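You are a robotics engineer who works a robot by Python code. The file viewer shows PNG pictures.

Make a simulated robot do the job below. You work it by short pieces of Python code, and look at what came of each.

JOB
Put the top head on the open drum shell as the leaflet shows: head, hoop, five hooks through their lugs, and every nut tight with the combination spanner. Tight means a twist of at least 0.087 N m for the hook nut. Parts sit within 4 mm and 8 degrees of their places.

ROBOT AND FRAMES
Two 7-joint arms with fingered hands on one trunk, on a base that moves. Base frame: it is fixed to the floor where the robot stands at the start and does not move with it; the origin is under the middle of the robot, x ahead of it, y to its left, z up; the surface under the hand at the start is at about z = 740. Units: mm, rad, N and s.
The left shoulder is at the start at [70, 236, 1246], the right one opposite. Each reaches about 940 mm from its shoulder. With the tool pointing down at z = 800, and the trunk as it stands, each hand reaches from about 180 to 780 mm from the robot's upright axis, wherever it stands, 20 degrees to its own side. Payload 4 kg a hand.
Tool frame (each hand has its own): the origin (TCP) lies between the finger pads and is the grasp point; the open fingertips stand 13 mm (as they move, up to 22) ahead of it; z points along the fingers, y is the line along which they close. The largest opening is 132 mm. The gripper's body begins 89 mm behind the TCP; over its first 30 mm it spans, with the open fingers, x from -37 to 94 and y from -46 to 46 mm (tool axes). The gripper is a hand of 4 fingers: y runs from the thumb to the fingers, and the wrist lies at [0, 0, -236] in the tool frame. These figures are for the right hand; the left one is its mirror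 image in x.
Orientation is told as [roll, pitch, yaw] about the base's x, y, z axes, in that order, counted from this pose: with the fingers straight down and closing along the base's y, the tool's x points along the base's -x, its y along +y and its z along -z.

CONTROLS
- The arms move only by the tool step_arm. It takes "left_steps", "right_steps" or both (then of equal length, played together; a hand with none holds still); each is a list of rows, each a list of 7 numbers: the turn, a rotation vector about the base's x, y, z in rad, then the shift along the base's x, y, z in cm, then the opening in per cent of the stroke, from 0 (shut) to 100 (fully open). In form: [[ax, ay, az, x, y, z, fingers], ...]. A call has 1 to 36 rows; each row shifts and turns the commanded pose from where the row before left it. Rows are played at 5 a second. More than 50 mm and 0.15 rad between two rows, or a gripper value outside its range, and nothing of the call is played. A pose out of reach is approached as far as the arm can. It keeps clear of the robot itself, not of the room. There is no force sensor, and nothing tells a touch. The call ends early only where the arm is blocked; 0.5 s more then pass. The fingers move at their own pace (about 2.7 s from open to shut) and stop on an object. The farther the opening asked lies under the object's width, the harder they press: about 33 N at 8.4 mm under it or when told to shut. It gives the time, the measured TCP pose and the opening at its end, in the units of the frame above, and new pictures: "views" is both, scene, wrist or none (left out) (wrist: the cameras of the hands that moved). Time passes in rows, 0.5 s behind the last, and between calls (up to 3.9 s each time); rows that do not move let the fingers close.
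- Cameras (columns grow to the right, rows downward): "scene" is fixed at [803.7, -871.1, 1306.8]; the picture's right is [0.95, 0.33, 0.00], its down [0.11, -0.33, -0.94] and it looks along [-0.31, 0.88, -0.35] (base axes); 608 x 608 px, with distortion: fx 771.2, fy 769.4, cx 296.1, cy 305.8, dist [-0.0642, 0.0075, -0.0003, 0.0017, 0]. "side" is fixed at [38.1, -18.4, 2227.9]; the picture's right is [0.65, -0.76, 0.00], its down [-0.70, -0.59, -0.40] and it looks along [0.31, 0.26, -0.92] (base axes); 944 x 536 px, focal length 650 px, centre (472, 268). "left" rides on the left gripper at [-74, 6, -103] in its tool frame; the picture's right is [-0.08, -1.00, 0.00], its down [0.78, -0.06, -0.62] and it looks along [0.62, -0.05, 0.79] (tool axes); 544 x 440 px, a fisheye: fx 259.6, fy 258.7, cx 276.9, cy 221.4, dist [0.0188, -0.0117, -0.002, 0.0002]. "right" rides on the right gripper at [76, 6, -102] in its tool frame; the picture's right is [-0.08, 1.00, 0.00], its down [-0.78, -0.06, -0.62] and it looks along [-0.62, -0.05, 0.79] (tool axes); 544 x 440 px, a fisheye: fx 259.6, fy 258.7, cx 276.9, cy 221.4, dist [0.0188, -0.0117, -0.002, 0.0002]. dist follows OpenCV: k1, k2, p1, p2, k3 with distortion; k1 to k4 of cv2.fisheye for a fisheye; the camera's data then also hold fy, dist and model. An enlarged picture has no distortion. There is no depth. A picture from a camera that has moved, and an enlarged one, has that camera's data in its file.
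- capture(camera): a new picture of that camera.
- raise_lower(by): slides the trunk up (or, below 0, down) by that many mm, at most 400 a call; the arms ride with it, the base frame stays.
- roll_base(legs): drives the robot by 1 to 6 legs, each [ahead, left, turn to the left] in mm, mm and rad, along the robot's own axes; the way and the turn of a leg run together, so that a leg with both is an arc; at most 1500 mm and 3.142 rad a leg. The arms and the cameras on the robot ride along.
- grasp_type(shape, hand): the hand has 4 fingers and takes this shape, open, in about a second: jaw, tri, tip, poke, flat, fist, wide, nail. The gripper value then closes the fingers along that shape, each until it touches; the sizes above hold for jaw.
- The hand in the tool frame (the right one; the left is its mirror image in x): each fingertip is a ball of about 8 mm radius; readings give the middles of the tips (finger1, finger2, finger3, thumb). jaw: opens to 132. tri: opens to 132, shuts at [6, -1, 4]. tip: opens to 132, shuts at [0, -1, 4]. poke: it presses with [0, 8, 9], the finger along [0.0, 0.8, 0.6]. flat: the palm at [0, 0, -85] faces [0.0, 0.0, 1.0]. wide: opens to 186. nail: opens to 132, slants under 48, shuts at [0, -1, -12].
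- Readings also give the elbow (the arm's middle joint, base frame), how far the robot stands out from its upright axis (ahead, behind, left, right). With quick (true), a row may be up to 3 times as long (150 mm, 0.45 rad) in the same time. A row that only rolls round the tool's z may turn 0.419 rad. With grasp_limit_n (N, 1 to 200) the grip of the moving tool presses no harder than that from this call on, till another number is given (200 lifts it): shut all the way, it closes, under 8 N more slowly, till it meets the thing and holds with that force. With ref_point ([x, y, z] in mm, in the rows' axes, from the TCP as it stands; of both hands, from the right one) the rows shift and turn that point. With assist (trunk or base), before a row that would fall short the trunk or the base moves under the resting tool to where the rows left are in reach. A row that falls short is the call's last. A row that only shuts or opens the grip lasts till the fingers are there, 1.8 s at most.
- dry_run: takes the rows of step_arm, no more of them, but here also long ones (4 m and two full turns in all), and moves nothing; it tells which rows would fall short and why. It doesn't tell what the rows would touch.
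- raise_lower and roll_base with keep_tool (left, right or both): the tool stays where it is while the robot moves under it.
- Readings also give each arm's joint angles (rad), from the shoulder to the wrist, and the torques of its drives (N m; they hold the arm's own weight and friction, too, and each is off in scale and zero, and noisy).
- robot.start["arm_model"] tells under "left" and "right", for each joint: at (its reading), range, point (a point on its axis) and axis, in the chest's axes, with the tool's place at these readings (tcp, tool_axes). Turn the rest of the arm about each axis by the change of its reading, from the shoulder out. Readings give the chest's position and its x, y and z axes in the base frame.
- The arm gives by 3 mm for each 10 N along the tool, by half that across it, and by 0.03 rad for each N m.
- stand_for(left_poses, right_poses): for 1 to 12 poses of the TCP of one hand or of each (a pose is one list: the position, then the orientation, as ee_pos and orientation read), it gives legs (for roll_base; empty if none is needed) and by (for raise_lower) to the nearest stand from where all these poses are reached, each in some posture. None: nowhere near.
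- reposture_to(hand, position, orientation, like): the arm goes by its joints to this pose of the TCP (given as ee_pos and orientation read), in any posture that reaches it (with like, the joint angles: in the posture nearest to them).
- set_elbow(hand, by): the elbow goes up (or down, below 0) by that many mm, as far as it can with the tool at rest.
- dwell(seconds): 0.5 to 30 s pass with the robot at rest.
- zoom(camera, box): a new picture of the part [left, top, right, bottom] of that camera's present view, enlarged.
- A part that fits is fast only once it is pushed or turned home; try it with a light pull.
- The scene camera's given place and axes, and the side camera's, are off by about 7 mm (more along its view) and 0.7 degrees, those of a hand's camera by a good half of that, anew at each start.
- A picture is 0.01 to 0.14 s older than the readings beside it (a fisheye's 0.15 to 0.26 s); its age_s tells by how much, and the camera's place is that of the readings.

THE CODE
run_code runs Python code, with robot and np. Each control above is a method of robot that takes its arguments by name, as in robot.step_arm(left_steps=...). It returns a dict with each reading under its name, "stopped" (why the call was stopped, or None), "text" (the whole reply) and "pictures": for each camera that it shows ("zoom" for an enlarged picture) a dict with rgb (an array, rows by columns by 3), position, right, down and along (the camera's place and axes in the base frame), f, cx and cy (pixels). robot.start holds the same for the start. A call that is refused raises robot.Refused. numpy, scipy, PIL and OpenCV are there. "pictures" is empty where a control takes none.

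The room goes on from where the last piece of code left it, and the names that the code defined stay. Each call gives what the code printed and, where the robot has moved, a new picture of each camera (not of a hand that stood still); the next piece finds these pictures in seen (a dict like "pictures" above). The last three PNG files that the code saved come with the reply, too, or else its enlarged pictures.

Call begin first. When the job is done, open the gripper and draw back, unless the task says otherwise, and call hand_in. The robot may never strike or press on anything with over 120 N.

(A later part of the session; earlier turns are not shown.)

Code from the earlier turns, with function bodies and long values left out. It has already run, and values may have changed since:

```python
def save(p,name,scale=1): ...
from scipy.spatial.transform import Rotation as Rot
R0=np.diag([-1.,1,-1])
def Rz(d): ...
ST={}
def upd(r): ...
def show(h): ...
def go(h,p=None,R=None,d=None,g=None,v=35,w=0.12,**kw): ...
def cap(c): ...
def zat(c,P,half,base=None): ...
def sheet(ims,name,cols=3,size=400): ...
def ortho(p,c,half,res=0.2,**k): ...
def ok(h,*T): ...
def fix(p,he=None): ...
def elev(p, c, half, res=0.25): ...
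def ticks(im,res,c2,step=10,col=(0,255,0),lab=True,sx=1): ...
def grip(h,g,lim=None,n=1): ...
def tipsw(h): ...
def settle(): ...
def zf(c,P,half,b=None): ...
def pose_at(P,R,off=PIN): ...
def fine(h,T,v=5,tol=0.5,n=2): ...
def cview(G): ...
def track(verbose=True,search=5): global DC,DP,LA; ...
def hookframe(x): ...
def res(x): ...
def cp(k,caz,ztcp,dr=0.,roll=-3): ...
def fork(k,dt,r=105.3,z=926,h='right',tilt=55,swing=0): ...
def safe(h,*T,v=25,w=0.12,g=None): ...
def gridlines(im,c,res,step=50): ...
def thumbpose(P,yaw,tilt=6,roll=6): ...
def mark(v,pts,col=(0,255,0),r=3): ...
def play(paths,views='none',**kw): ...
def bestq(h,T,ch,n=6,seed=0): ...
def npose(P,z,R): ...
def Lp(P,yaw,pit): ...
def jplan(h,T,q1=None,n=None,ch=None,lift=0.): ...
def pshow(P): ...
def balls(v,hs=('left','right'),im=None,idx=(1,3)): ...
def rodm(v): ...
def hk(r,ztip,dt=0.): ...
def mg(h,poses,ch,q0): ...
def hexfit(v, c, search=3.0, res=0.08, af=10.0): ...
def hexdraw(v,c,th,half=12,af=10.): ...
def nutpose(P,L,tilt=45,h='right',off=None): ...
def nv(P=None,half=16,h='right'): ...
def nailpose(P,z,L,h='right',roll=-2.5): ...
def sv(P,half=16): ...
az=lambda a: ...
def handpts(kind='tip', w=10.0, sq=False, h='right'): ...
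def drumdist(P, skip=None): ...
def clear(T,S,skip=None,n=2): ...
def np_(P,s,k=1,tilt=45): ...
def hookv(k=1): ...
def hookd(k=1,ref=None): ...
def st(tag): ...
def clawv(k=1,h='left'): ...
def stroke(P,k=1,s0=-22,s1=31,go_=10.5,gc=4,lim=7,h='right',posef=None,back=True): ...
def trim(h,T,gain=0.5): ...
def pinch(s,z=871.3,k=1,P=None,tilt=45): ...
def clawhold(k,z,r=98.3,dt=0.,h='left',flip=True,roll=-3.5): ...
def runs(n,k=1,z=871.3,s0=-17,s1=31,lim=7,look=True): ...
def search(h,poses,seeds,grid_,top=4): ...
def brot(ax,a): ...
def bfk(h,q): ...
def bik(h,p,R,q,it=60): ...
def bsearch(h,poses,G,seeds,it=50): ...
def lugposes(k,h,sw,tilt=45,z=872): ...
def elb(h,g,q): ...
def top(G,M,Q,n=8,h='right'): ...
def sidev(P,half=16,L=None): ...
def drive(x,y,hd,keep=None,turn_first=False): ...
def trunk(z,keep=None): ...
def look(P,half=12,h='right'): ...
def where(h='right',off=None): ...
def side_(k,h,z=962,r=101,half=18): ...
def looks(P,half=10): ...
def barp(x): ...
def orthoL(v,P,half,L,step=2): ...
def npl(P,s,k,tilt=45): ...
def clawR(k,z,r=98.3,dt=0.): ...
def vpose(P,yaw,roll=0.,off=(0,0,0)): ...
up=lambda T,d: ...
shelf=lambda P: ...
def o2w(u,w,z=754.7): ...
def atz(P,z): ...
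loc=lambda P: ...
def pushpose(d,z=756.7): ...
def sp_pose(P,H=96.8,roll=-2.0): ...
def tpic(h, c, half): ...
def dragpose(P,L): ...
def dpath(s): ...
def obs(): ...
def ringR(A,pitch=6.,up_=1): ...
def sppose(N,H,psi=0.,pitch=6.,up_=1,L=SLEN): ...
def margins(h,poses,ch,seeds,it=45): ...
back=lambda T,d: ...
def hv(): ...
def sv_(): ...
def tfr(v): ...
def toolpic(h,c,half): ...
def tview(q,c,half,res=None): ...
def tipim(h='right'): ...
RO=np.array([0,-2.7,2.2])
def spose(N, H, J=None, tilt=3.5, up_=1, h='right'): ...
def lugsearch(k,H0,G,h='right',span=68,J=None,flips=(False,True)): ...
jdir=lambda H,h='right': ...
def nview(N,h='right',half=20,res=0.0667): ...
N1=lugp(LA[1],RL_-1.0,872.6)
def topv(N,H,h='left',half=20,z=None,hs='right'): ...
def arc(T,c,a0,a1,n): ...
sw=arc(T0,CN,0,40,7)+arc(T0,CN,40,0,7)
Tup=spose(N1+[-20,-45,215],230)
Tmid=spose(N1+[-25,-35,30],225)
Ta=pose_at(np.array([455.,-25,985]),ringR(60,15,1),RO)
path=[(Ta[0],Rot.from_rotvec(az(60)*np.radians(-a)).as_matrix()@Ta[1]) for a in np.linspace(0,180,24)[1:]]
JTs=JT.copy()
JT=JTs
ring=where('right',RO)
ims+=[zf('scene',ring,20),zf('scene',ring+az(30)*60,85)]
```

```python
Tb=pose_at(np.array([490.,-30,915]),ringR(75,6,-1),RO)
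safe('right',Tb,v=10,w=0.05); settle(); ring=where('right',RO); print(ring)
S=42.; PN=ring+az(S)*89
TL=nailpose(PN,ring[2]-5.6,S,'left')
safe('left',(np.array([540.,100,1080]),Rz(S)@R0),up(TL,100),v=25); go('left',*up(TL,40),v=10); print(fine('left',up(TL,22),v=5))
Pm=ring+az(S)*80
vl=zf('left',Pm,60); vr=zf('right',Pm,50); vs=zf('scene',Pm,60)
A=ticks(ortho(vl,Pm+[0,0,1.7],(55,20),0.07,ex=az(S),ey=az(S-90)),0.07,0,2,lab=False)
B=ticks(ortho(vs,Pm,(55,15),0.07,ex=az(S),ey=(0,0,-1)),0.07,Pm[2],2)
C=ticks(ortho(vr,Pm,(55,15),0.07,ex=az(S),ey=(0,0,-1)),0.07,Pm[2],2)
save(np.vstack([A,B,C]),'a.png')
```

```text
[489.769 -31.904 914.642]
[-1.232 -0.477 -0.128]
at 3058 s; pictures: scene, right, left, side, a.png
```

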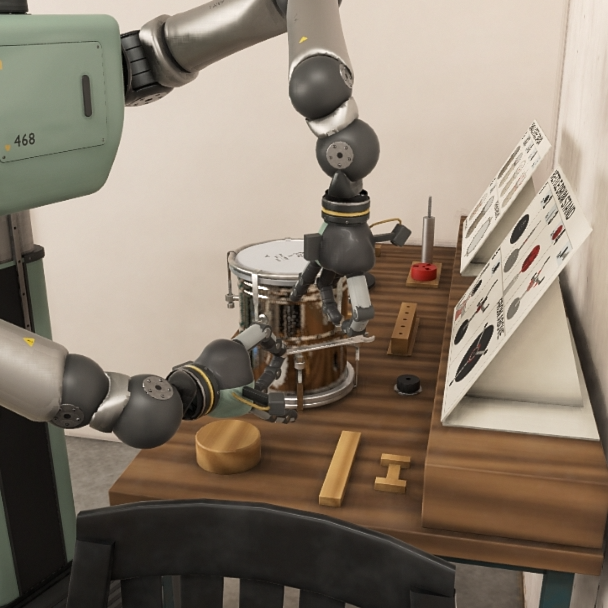

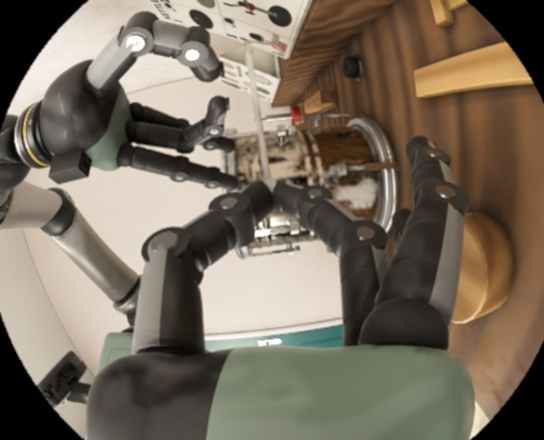

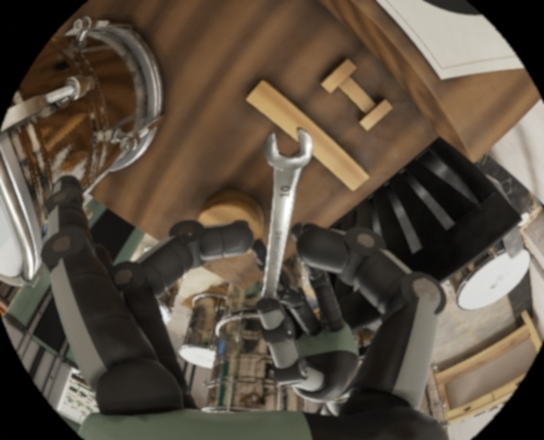

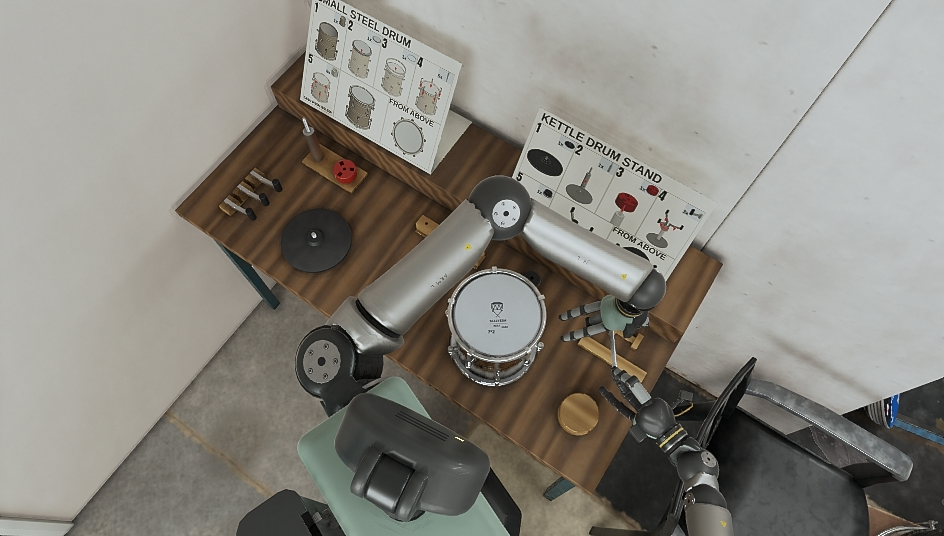

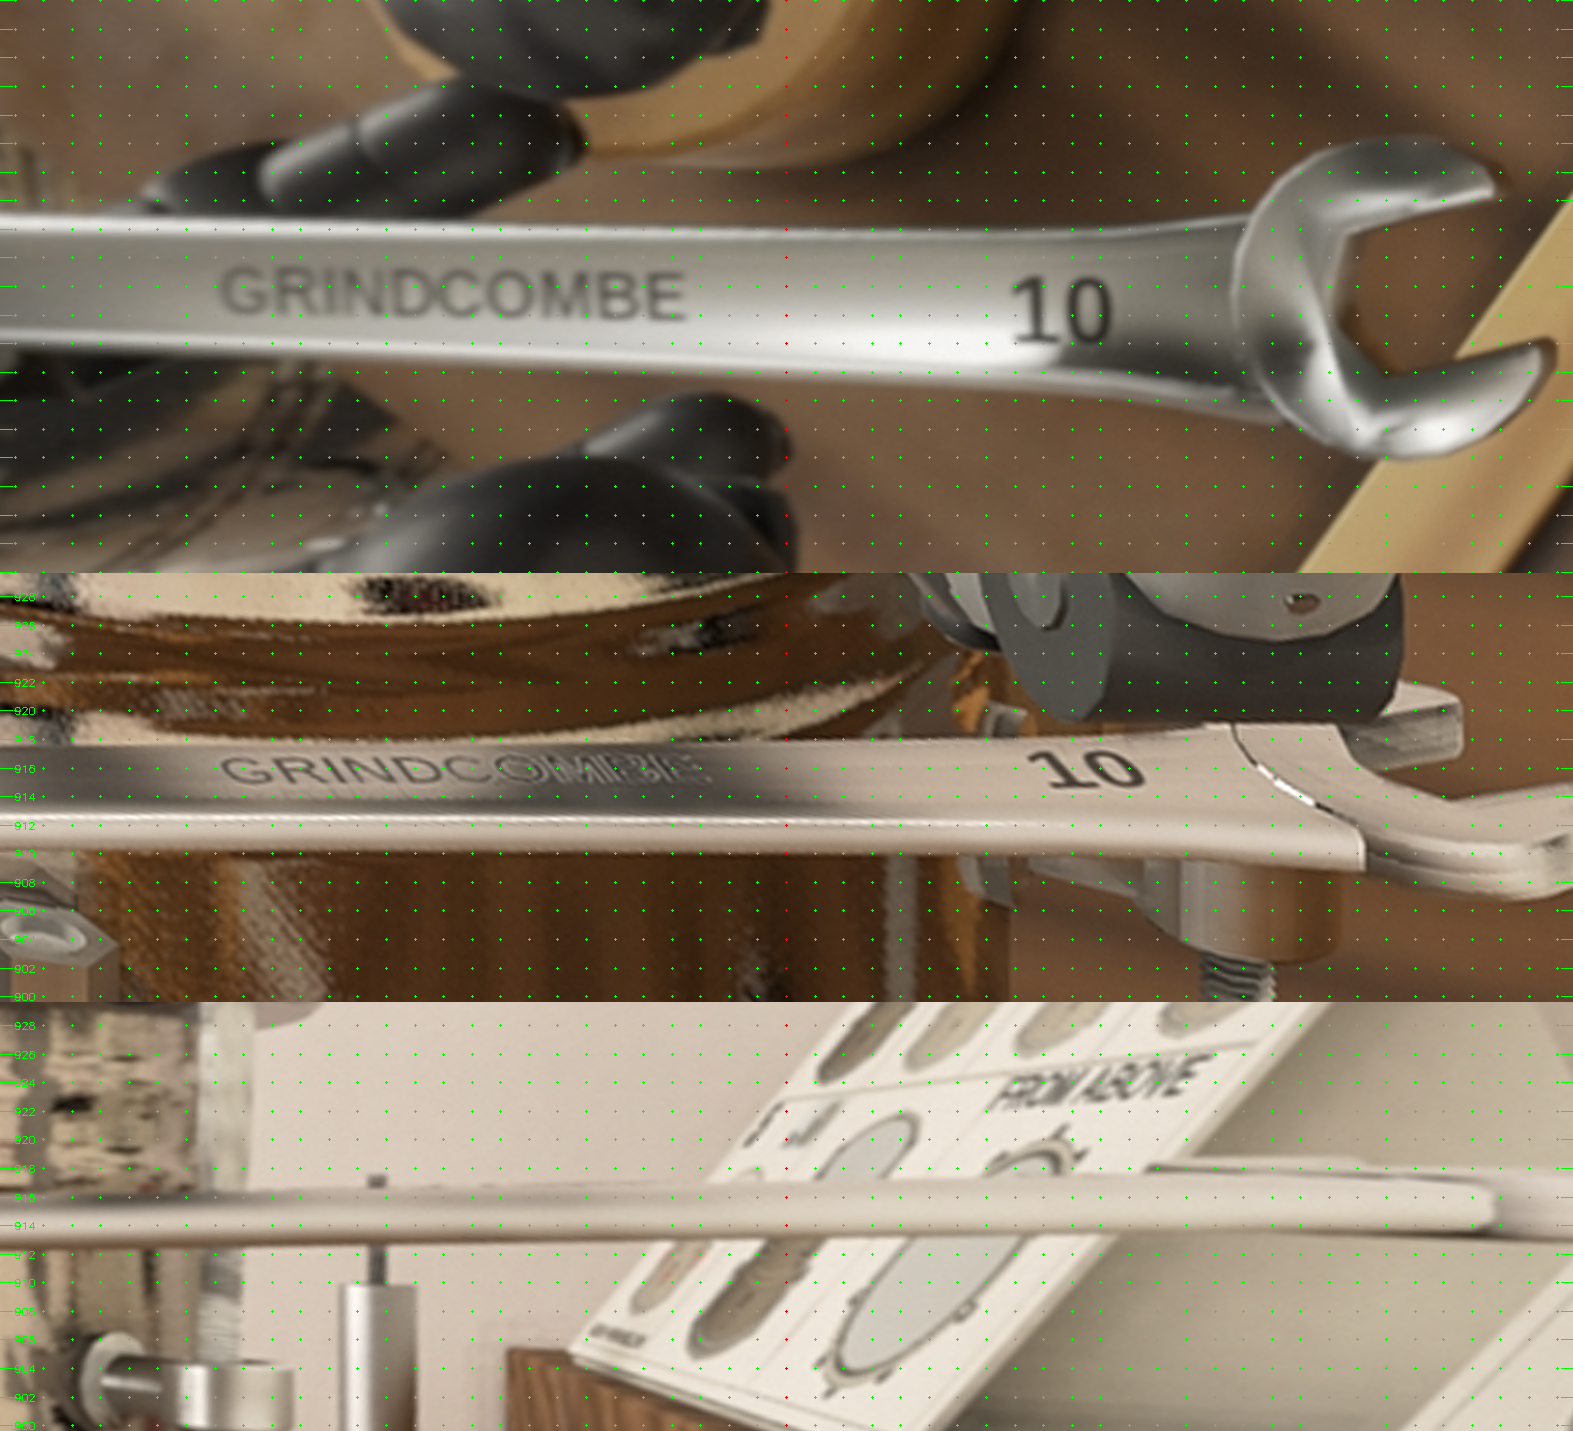

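```python
PN=Pm+az(S)*11+az(S-90)*1.3; PN[2]=915.0; S=40.5
TL=nailpose(PN,PN[2]-5.4,S,'left')
go('left',*up(TL,6),v=3); print(fine('left',TL,v=1.5)); print(tipsw('left')[[1,3]]-PN)
def pv():
    vl=zf('left',PN,30); vr=zf('right',PN,30); vs=zf('scene',PN,30)
    return [ticks(ortho(vl,PN+[0,0,1.7],21,0.07,ex=az(S),ey=az(S-90)),0.07,0,2,lab=False),ticks(elev(vr,PN,21,0.07),0.07,PN[2],2),ticks(elev(vs,PN,21,0.07),0.07,PN[2],2)]
sheet(pv(),'a.png',3,600)
```

```text
[ 0.323 -0.836 -0.127]
[[-11.551  13.022   6.011]
 [ 12.006 -14.876   5.542]]
at 3063 s; pictures: scene, left, side, a.png
```

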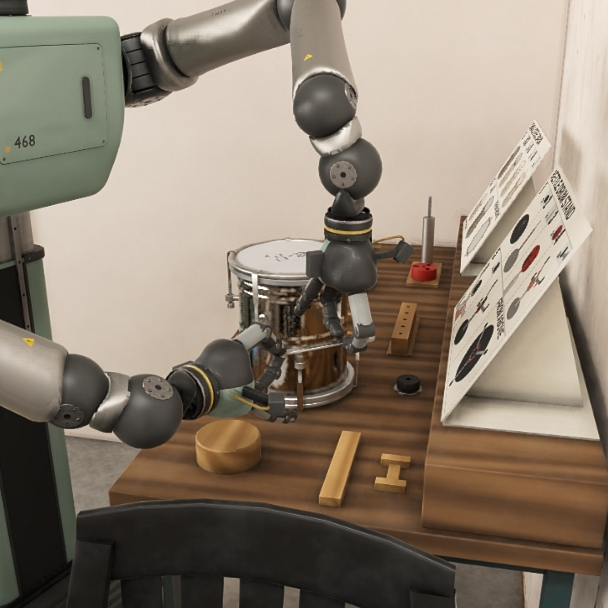

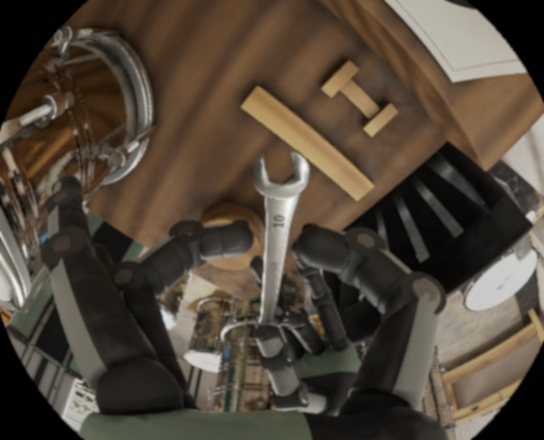

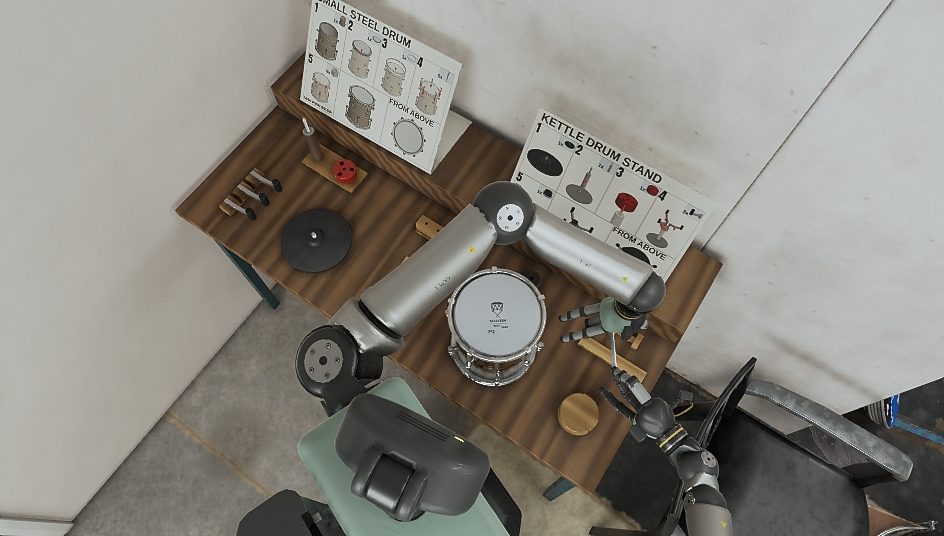

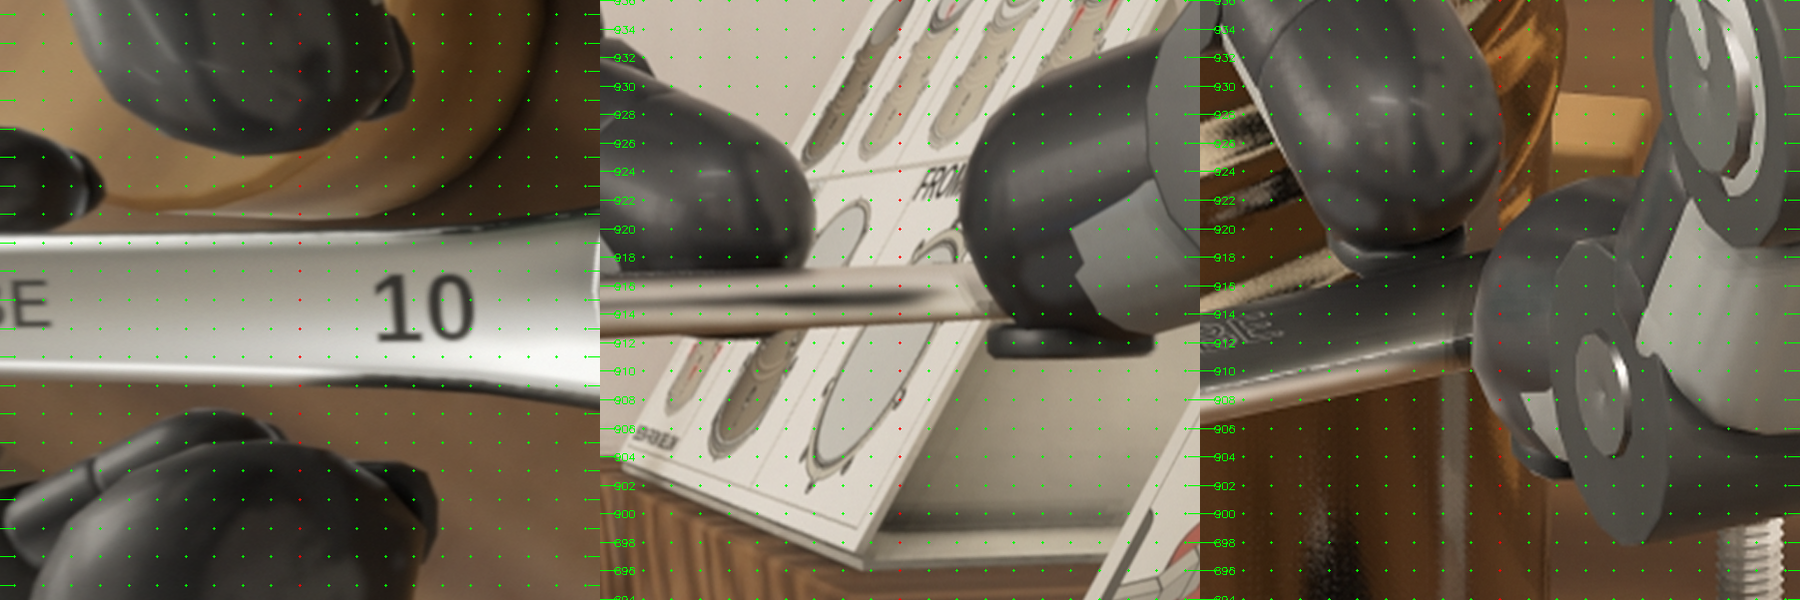

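```python
go('left',d=az(S-90)*0.5+[0,0,1.1],v=0.8); settle(); ims=[pv()[1]]
grip('left',0,6,3); settle(); print(ST['left_grip_width'],ST['left_fingertips'])
ims+=pv()[:2]
sheet(ims,'a.png',3,600)
```

```text
5.6 [[-22.6, 81.9, 1.8], [0.0, 9.3, -10.3], [23.0, 78.1, 3.8], [-0.1, -14.6, -11.6]]
at 3066 s; pictures: scene, left, side, a.png
```

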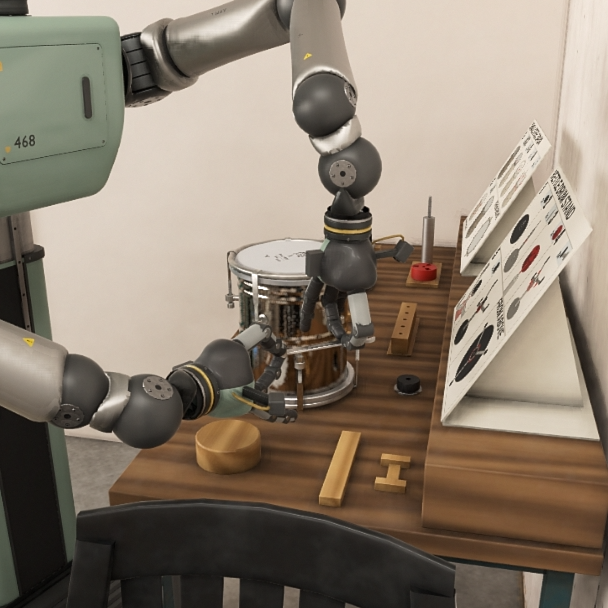

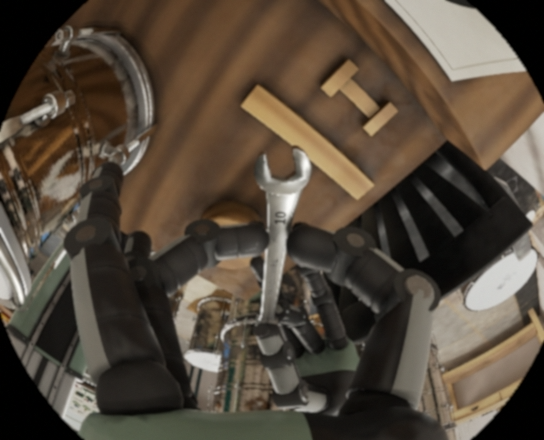

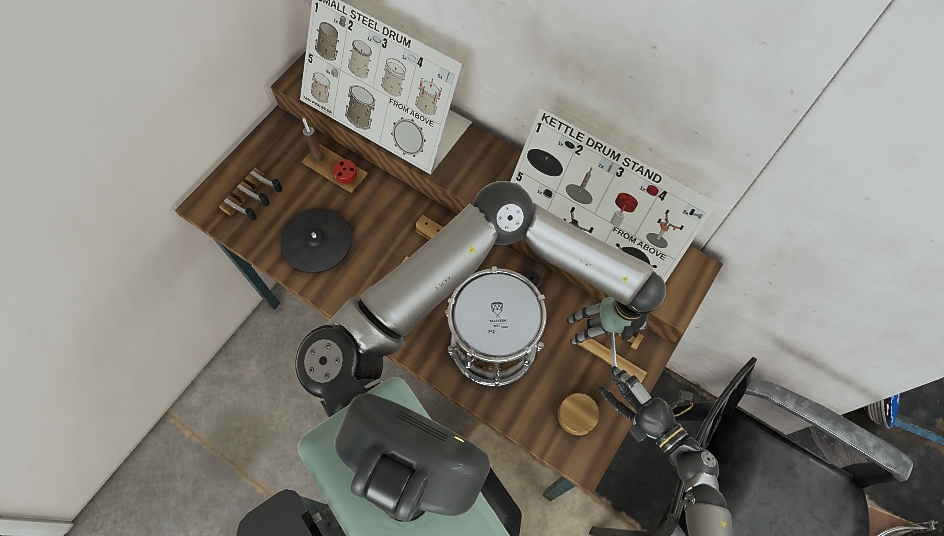

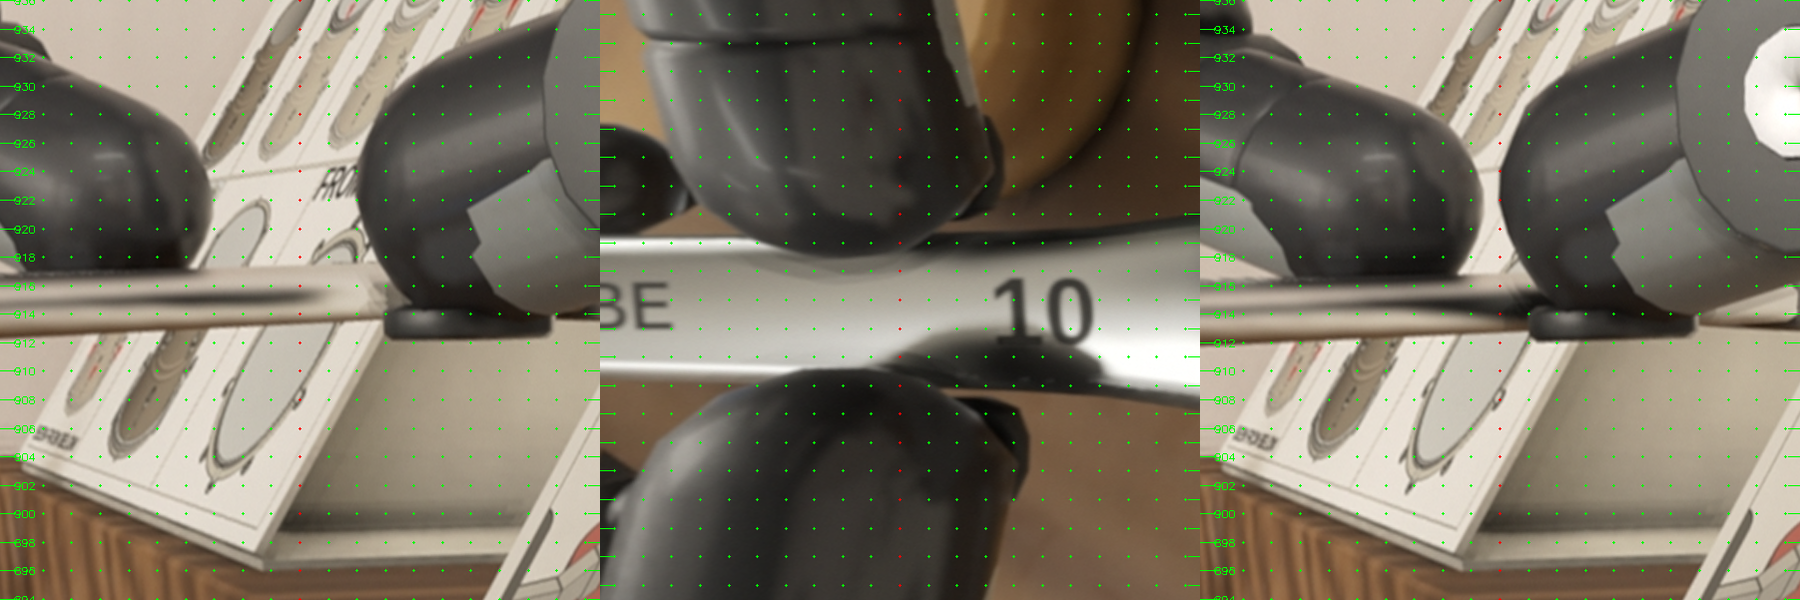

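```python
grip('left',0,10,4); settle(); print(ST['left_grip_width'],ST['left_fingertips']); ims=pv()[:2]
upd(robot.dwell(seconds=6)); print(ST['left_grip_width'],ST['left_fingertips']); ims+=pv()[:2]
sheet(ims,'a.png',2,600)
```

```text
5.0 [[-23.4, 78.0, 3.1], [0.0, 9.3, -10.3], [23.0, 78.1, 3.8], [-0.1, -14.6, -11.6]]
5.0 [[-23.4, 78.0, 3.1], [0.0, 9.3, -10.3], [23.0, 78.1, 3.8], [-0.1, -14.6, -11.6]]
at 3074 s; pictures: scene, side, a.png
```

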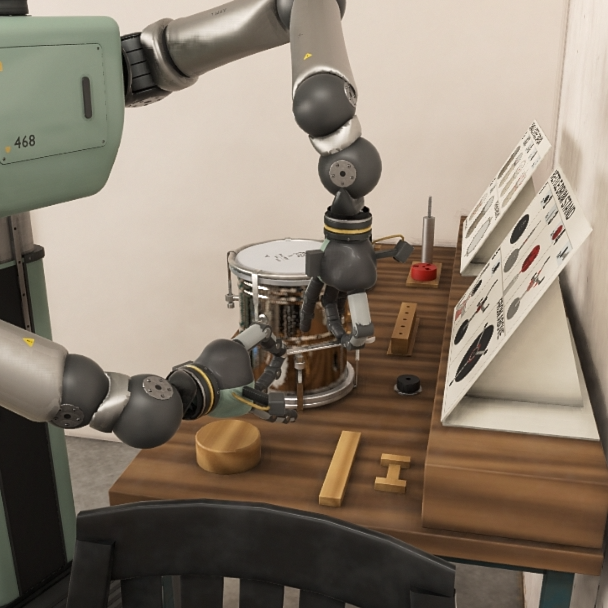

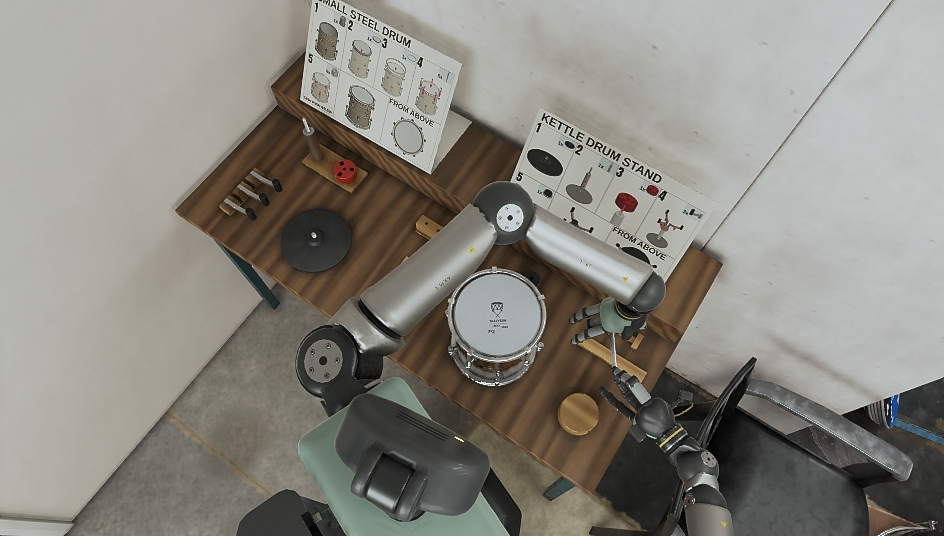

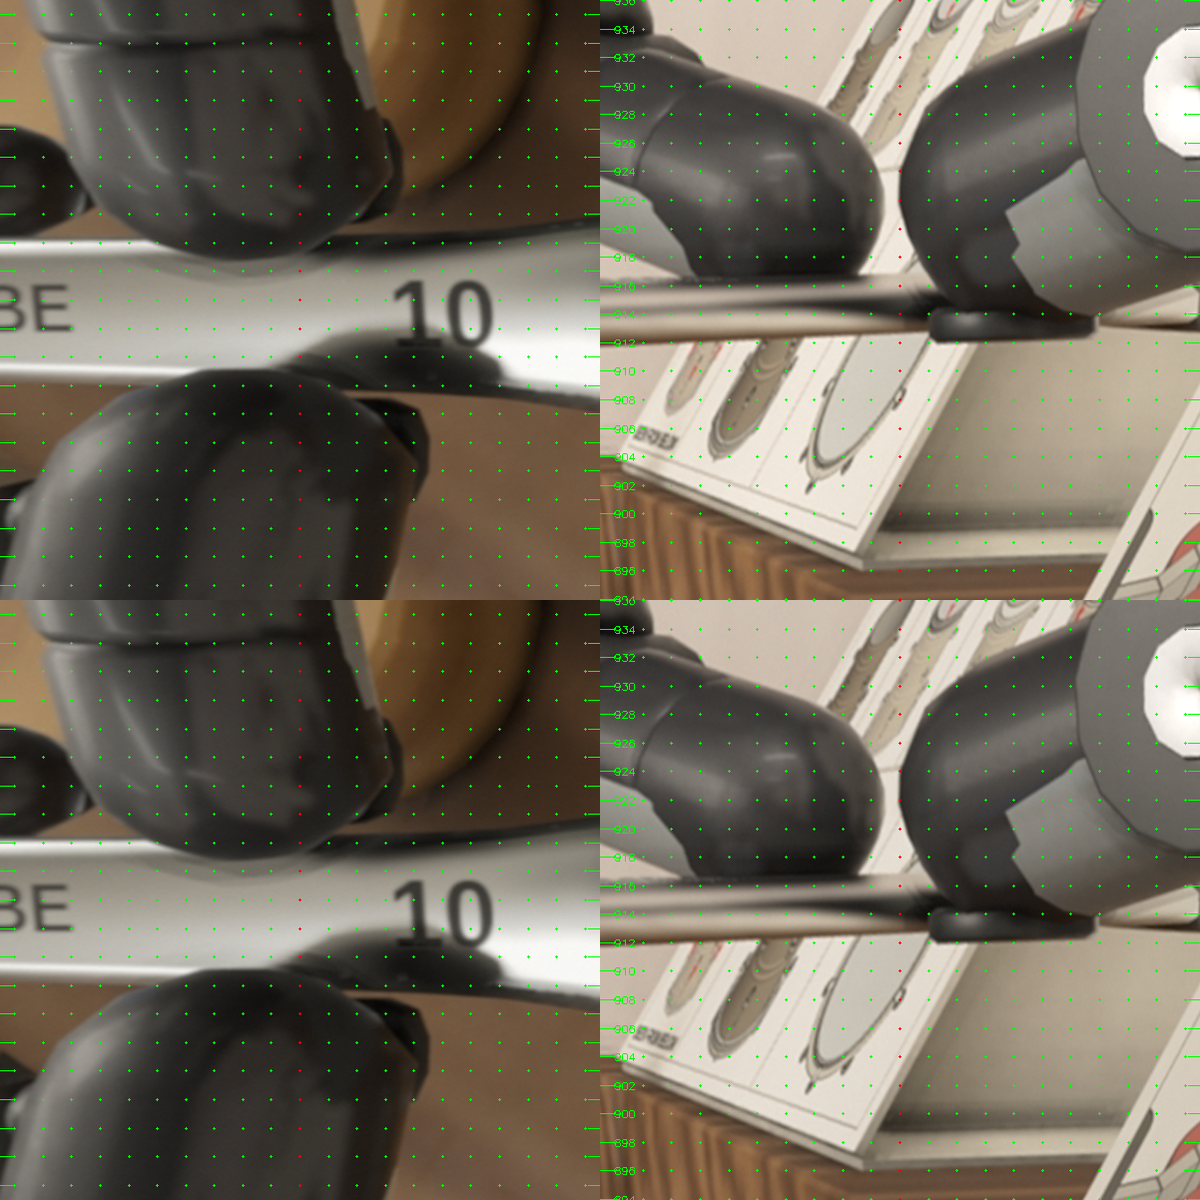

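```python
def rv(): 
    v=zf('right',ring,28); return ticks(elev(v,ring+az(S)*8,21,0.07),0.07,ring[2],2)
ims=[rv()]
grip('right',2.7,11,3); settle(); print(ST['right_grip_width'],ST['right_fingertips'][1::2]); ims.append(rv())
upd(robot.dwell(seconds=2)); print(ST['right_grip_width'],ST['right_fingertips'][1::2]); ims.append(pv()[1])
sheet(ims,'a.png',3,600)
```

```text
1.6 [[-0.3, 5.8, 2.9], [-0.2, -8.1, 1.7]]
1.7 [[-0.3, 5.8, 2.9], [-0.2, -8.1, 1.7]]
at 3080 s; pictures: scene, side, a.png
```

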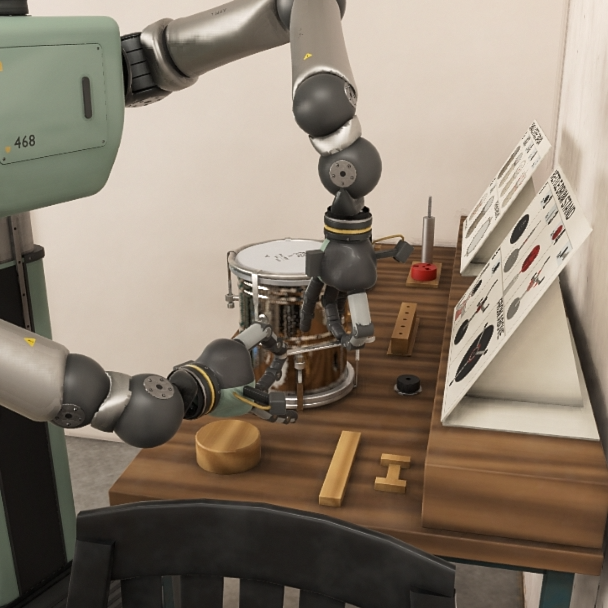

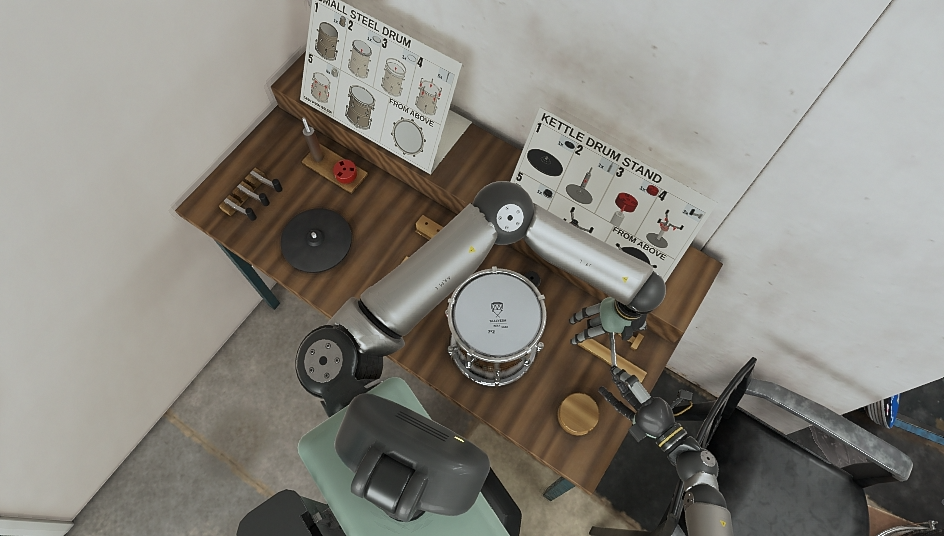

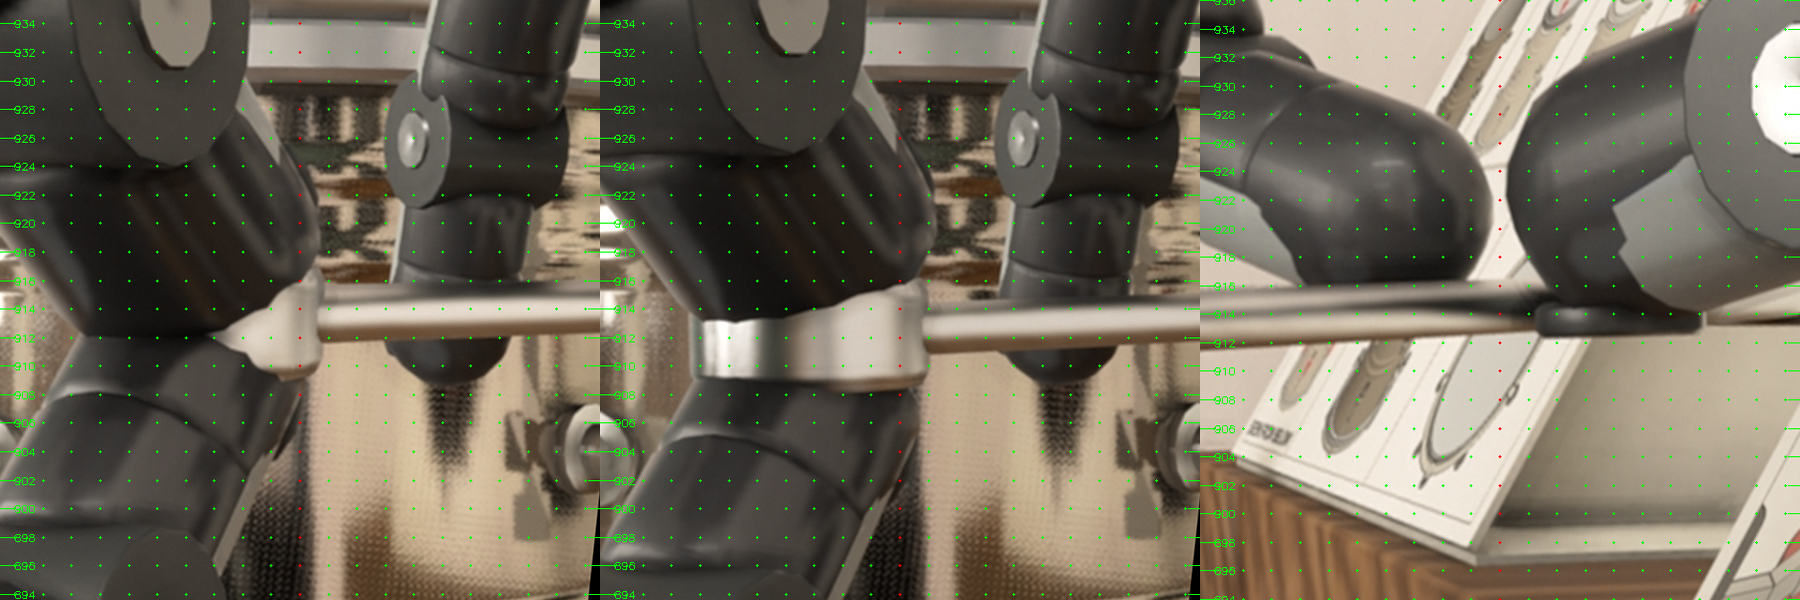

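```python
grip('right',5.1,11,3); settle(); print(ST['right_grip_width'],ST['right_fingertips'][1::2]); ims=[rv(),pv()[1]]
sheet(ims,'a.png',2,600)
```

```text
5.8 [[0.4, 7.9, 4.1], [0.3, -9.0, 2.3]]
at 3082 s; pictures: scene, right, side, a.png
```

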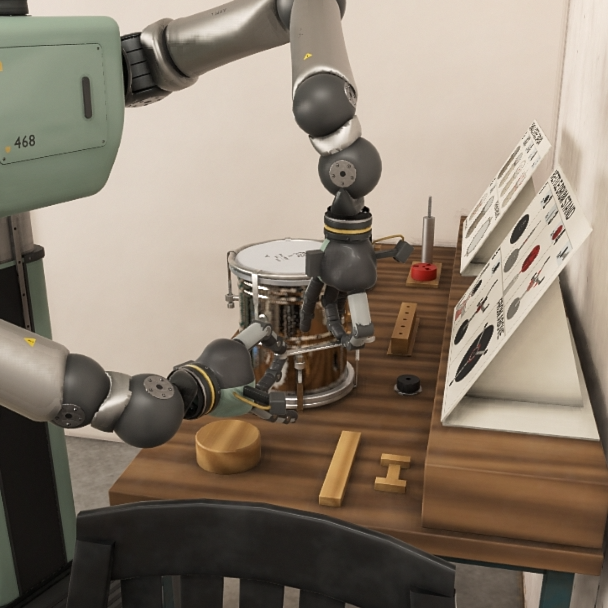

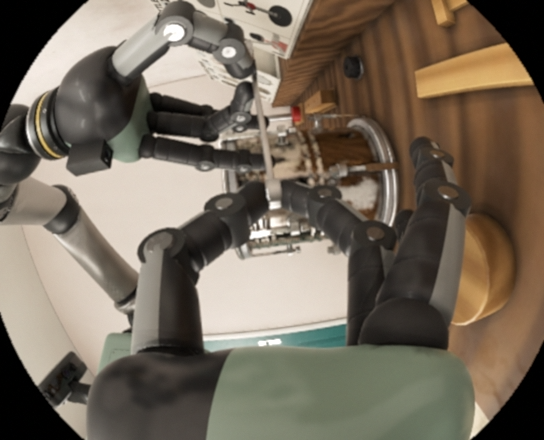

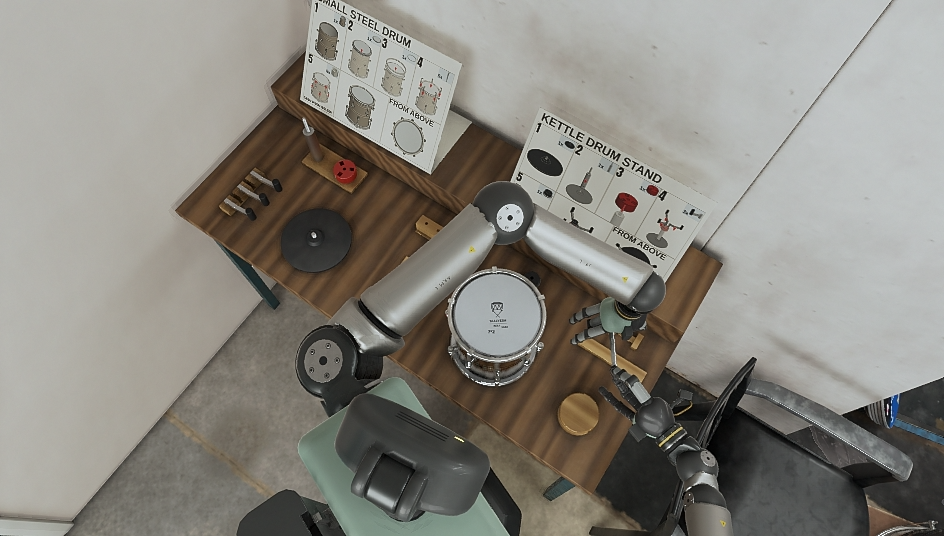

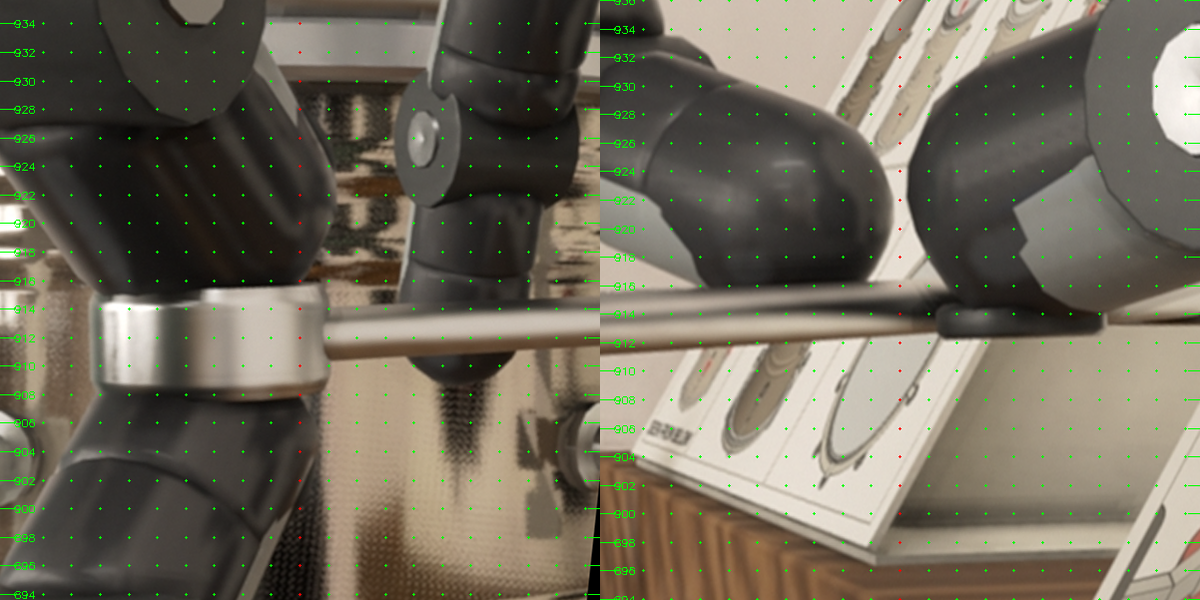

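```python
grip('right',7.6,11,3); settle(); print(ST['right_grip_width'],ST['right_fingertips'][1::2]); ims=[rv()]
grip('right',11,11,2); settle(); print(ST['right_grip_width'],ST['right_fingertips'][1::2]); ims+=[rv(),pv()[1]]
sheet(ims,'a.png',3,600)
```

```text
8.6 [[-0.6, 8.9, 5.1], [-0.2, -10.8, 2.4]]
14.7 [[0.0, 15.2, 5.4], [-0.2, -16.5, 2.7]]
at 3085 s; pictures: scene, right, side, a.png
```

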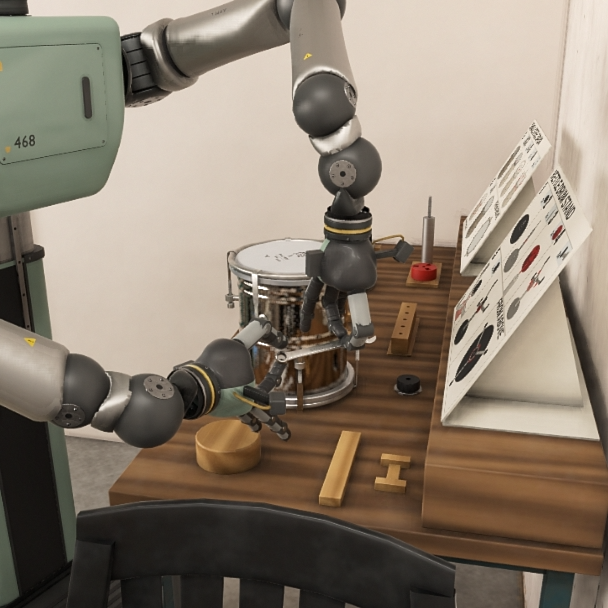

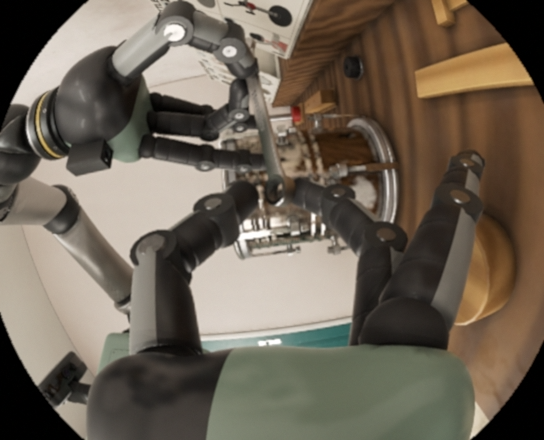

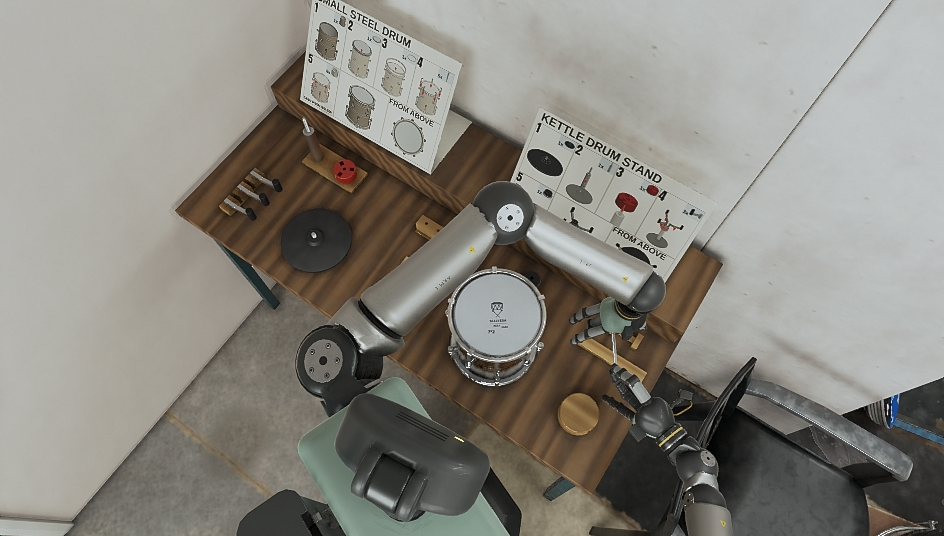

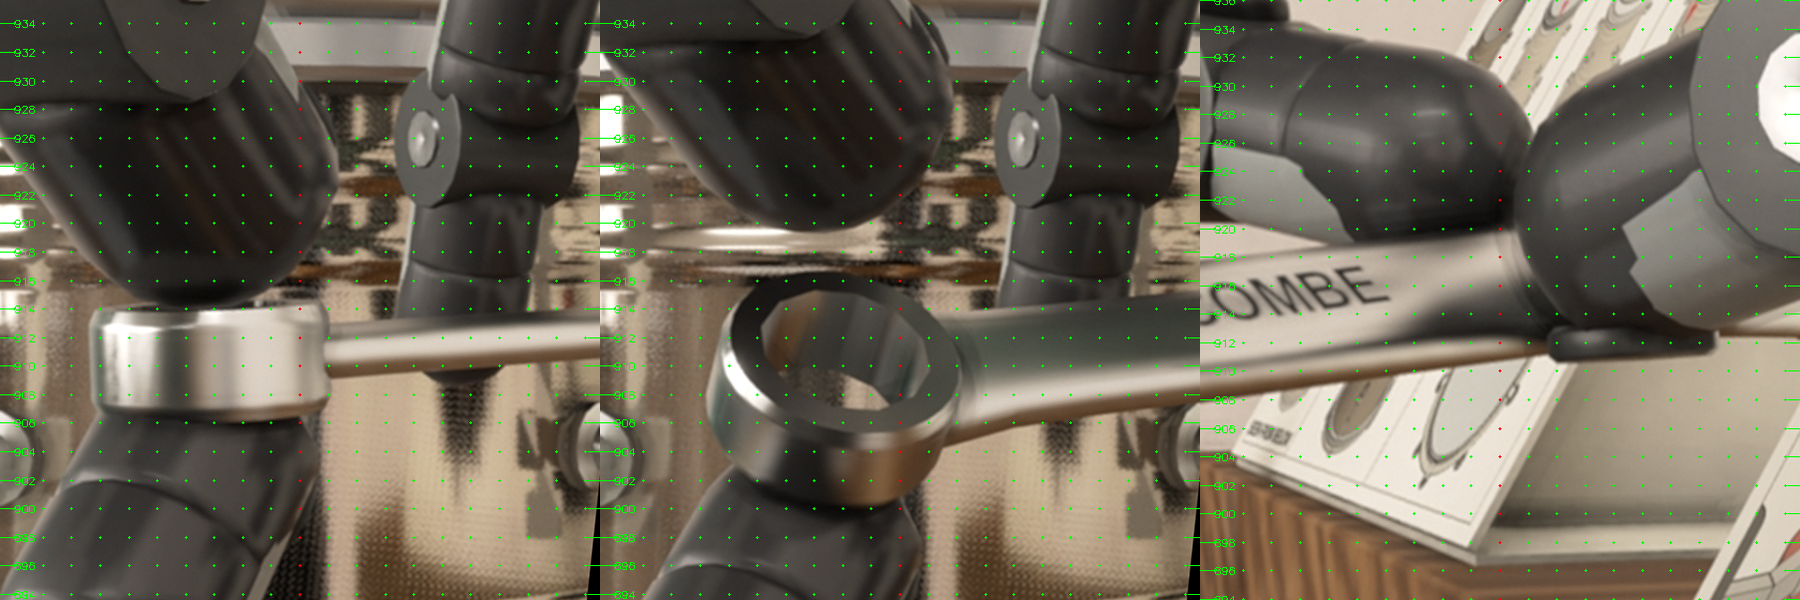

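```python
v=fix(cap('right')); z=fix(zat('right',ring,28,v)); ims=[ticks(elev(z,ring+az(S)*8,21,0.07),0.07,ring[2],2)]
grip('right',0,7,3); settle(); print(ST['right_grip_width'],ST['right_fingertips'][1::2],ST['left_grip_width'],ST['left_fingertips'][1::2]); ims+=[rv(),pv()[1]]
sheet(ims,'a.png',3,600)
```

```text
0.3 [[0.3, 3.1, 4.0], [-0.1, -8.9, 2.3]] 1.9 [[0.2, 4.9, -13.9], [-0.2, -15.3, -10.2]]
at 3087 s; pictures: scene, right, side, a.png
```

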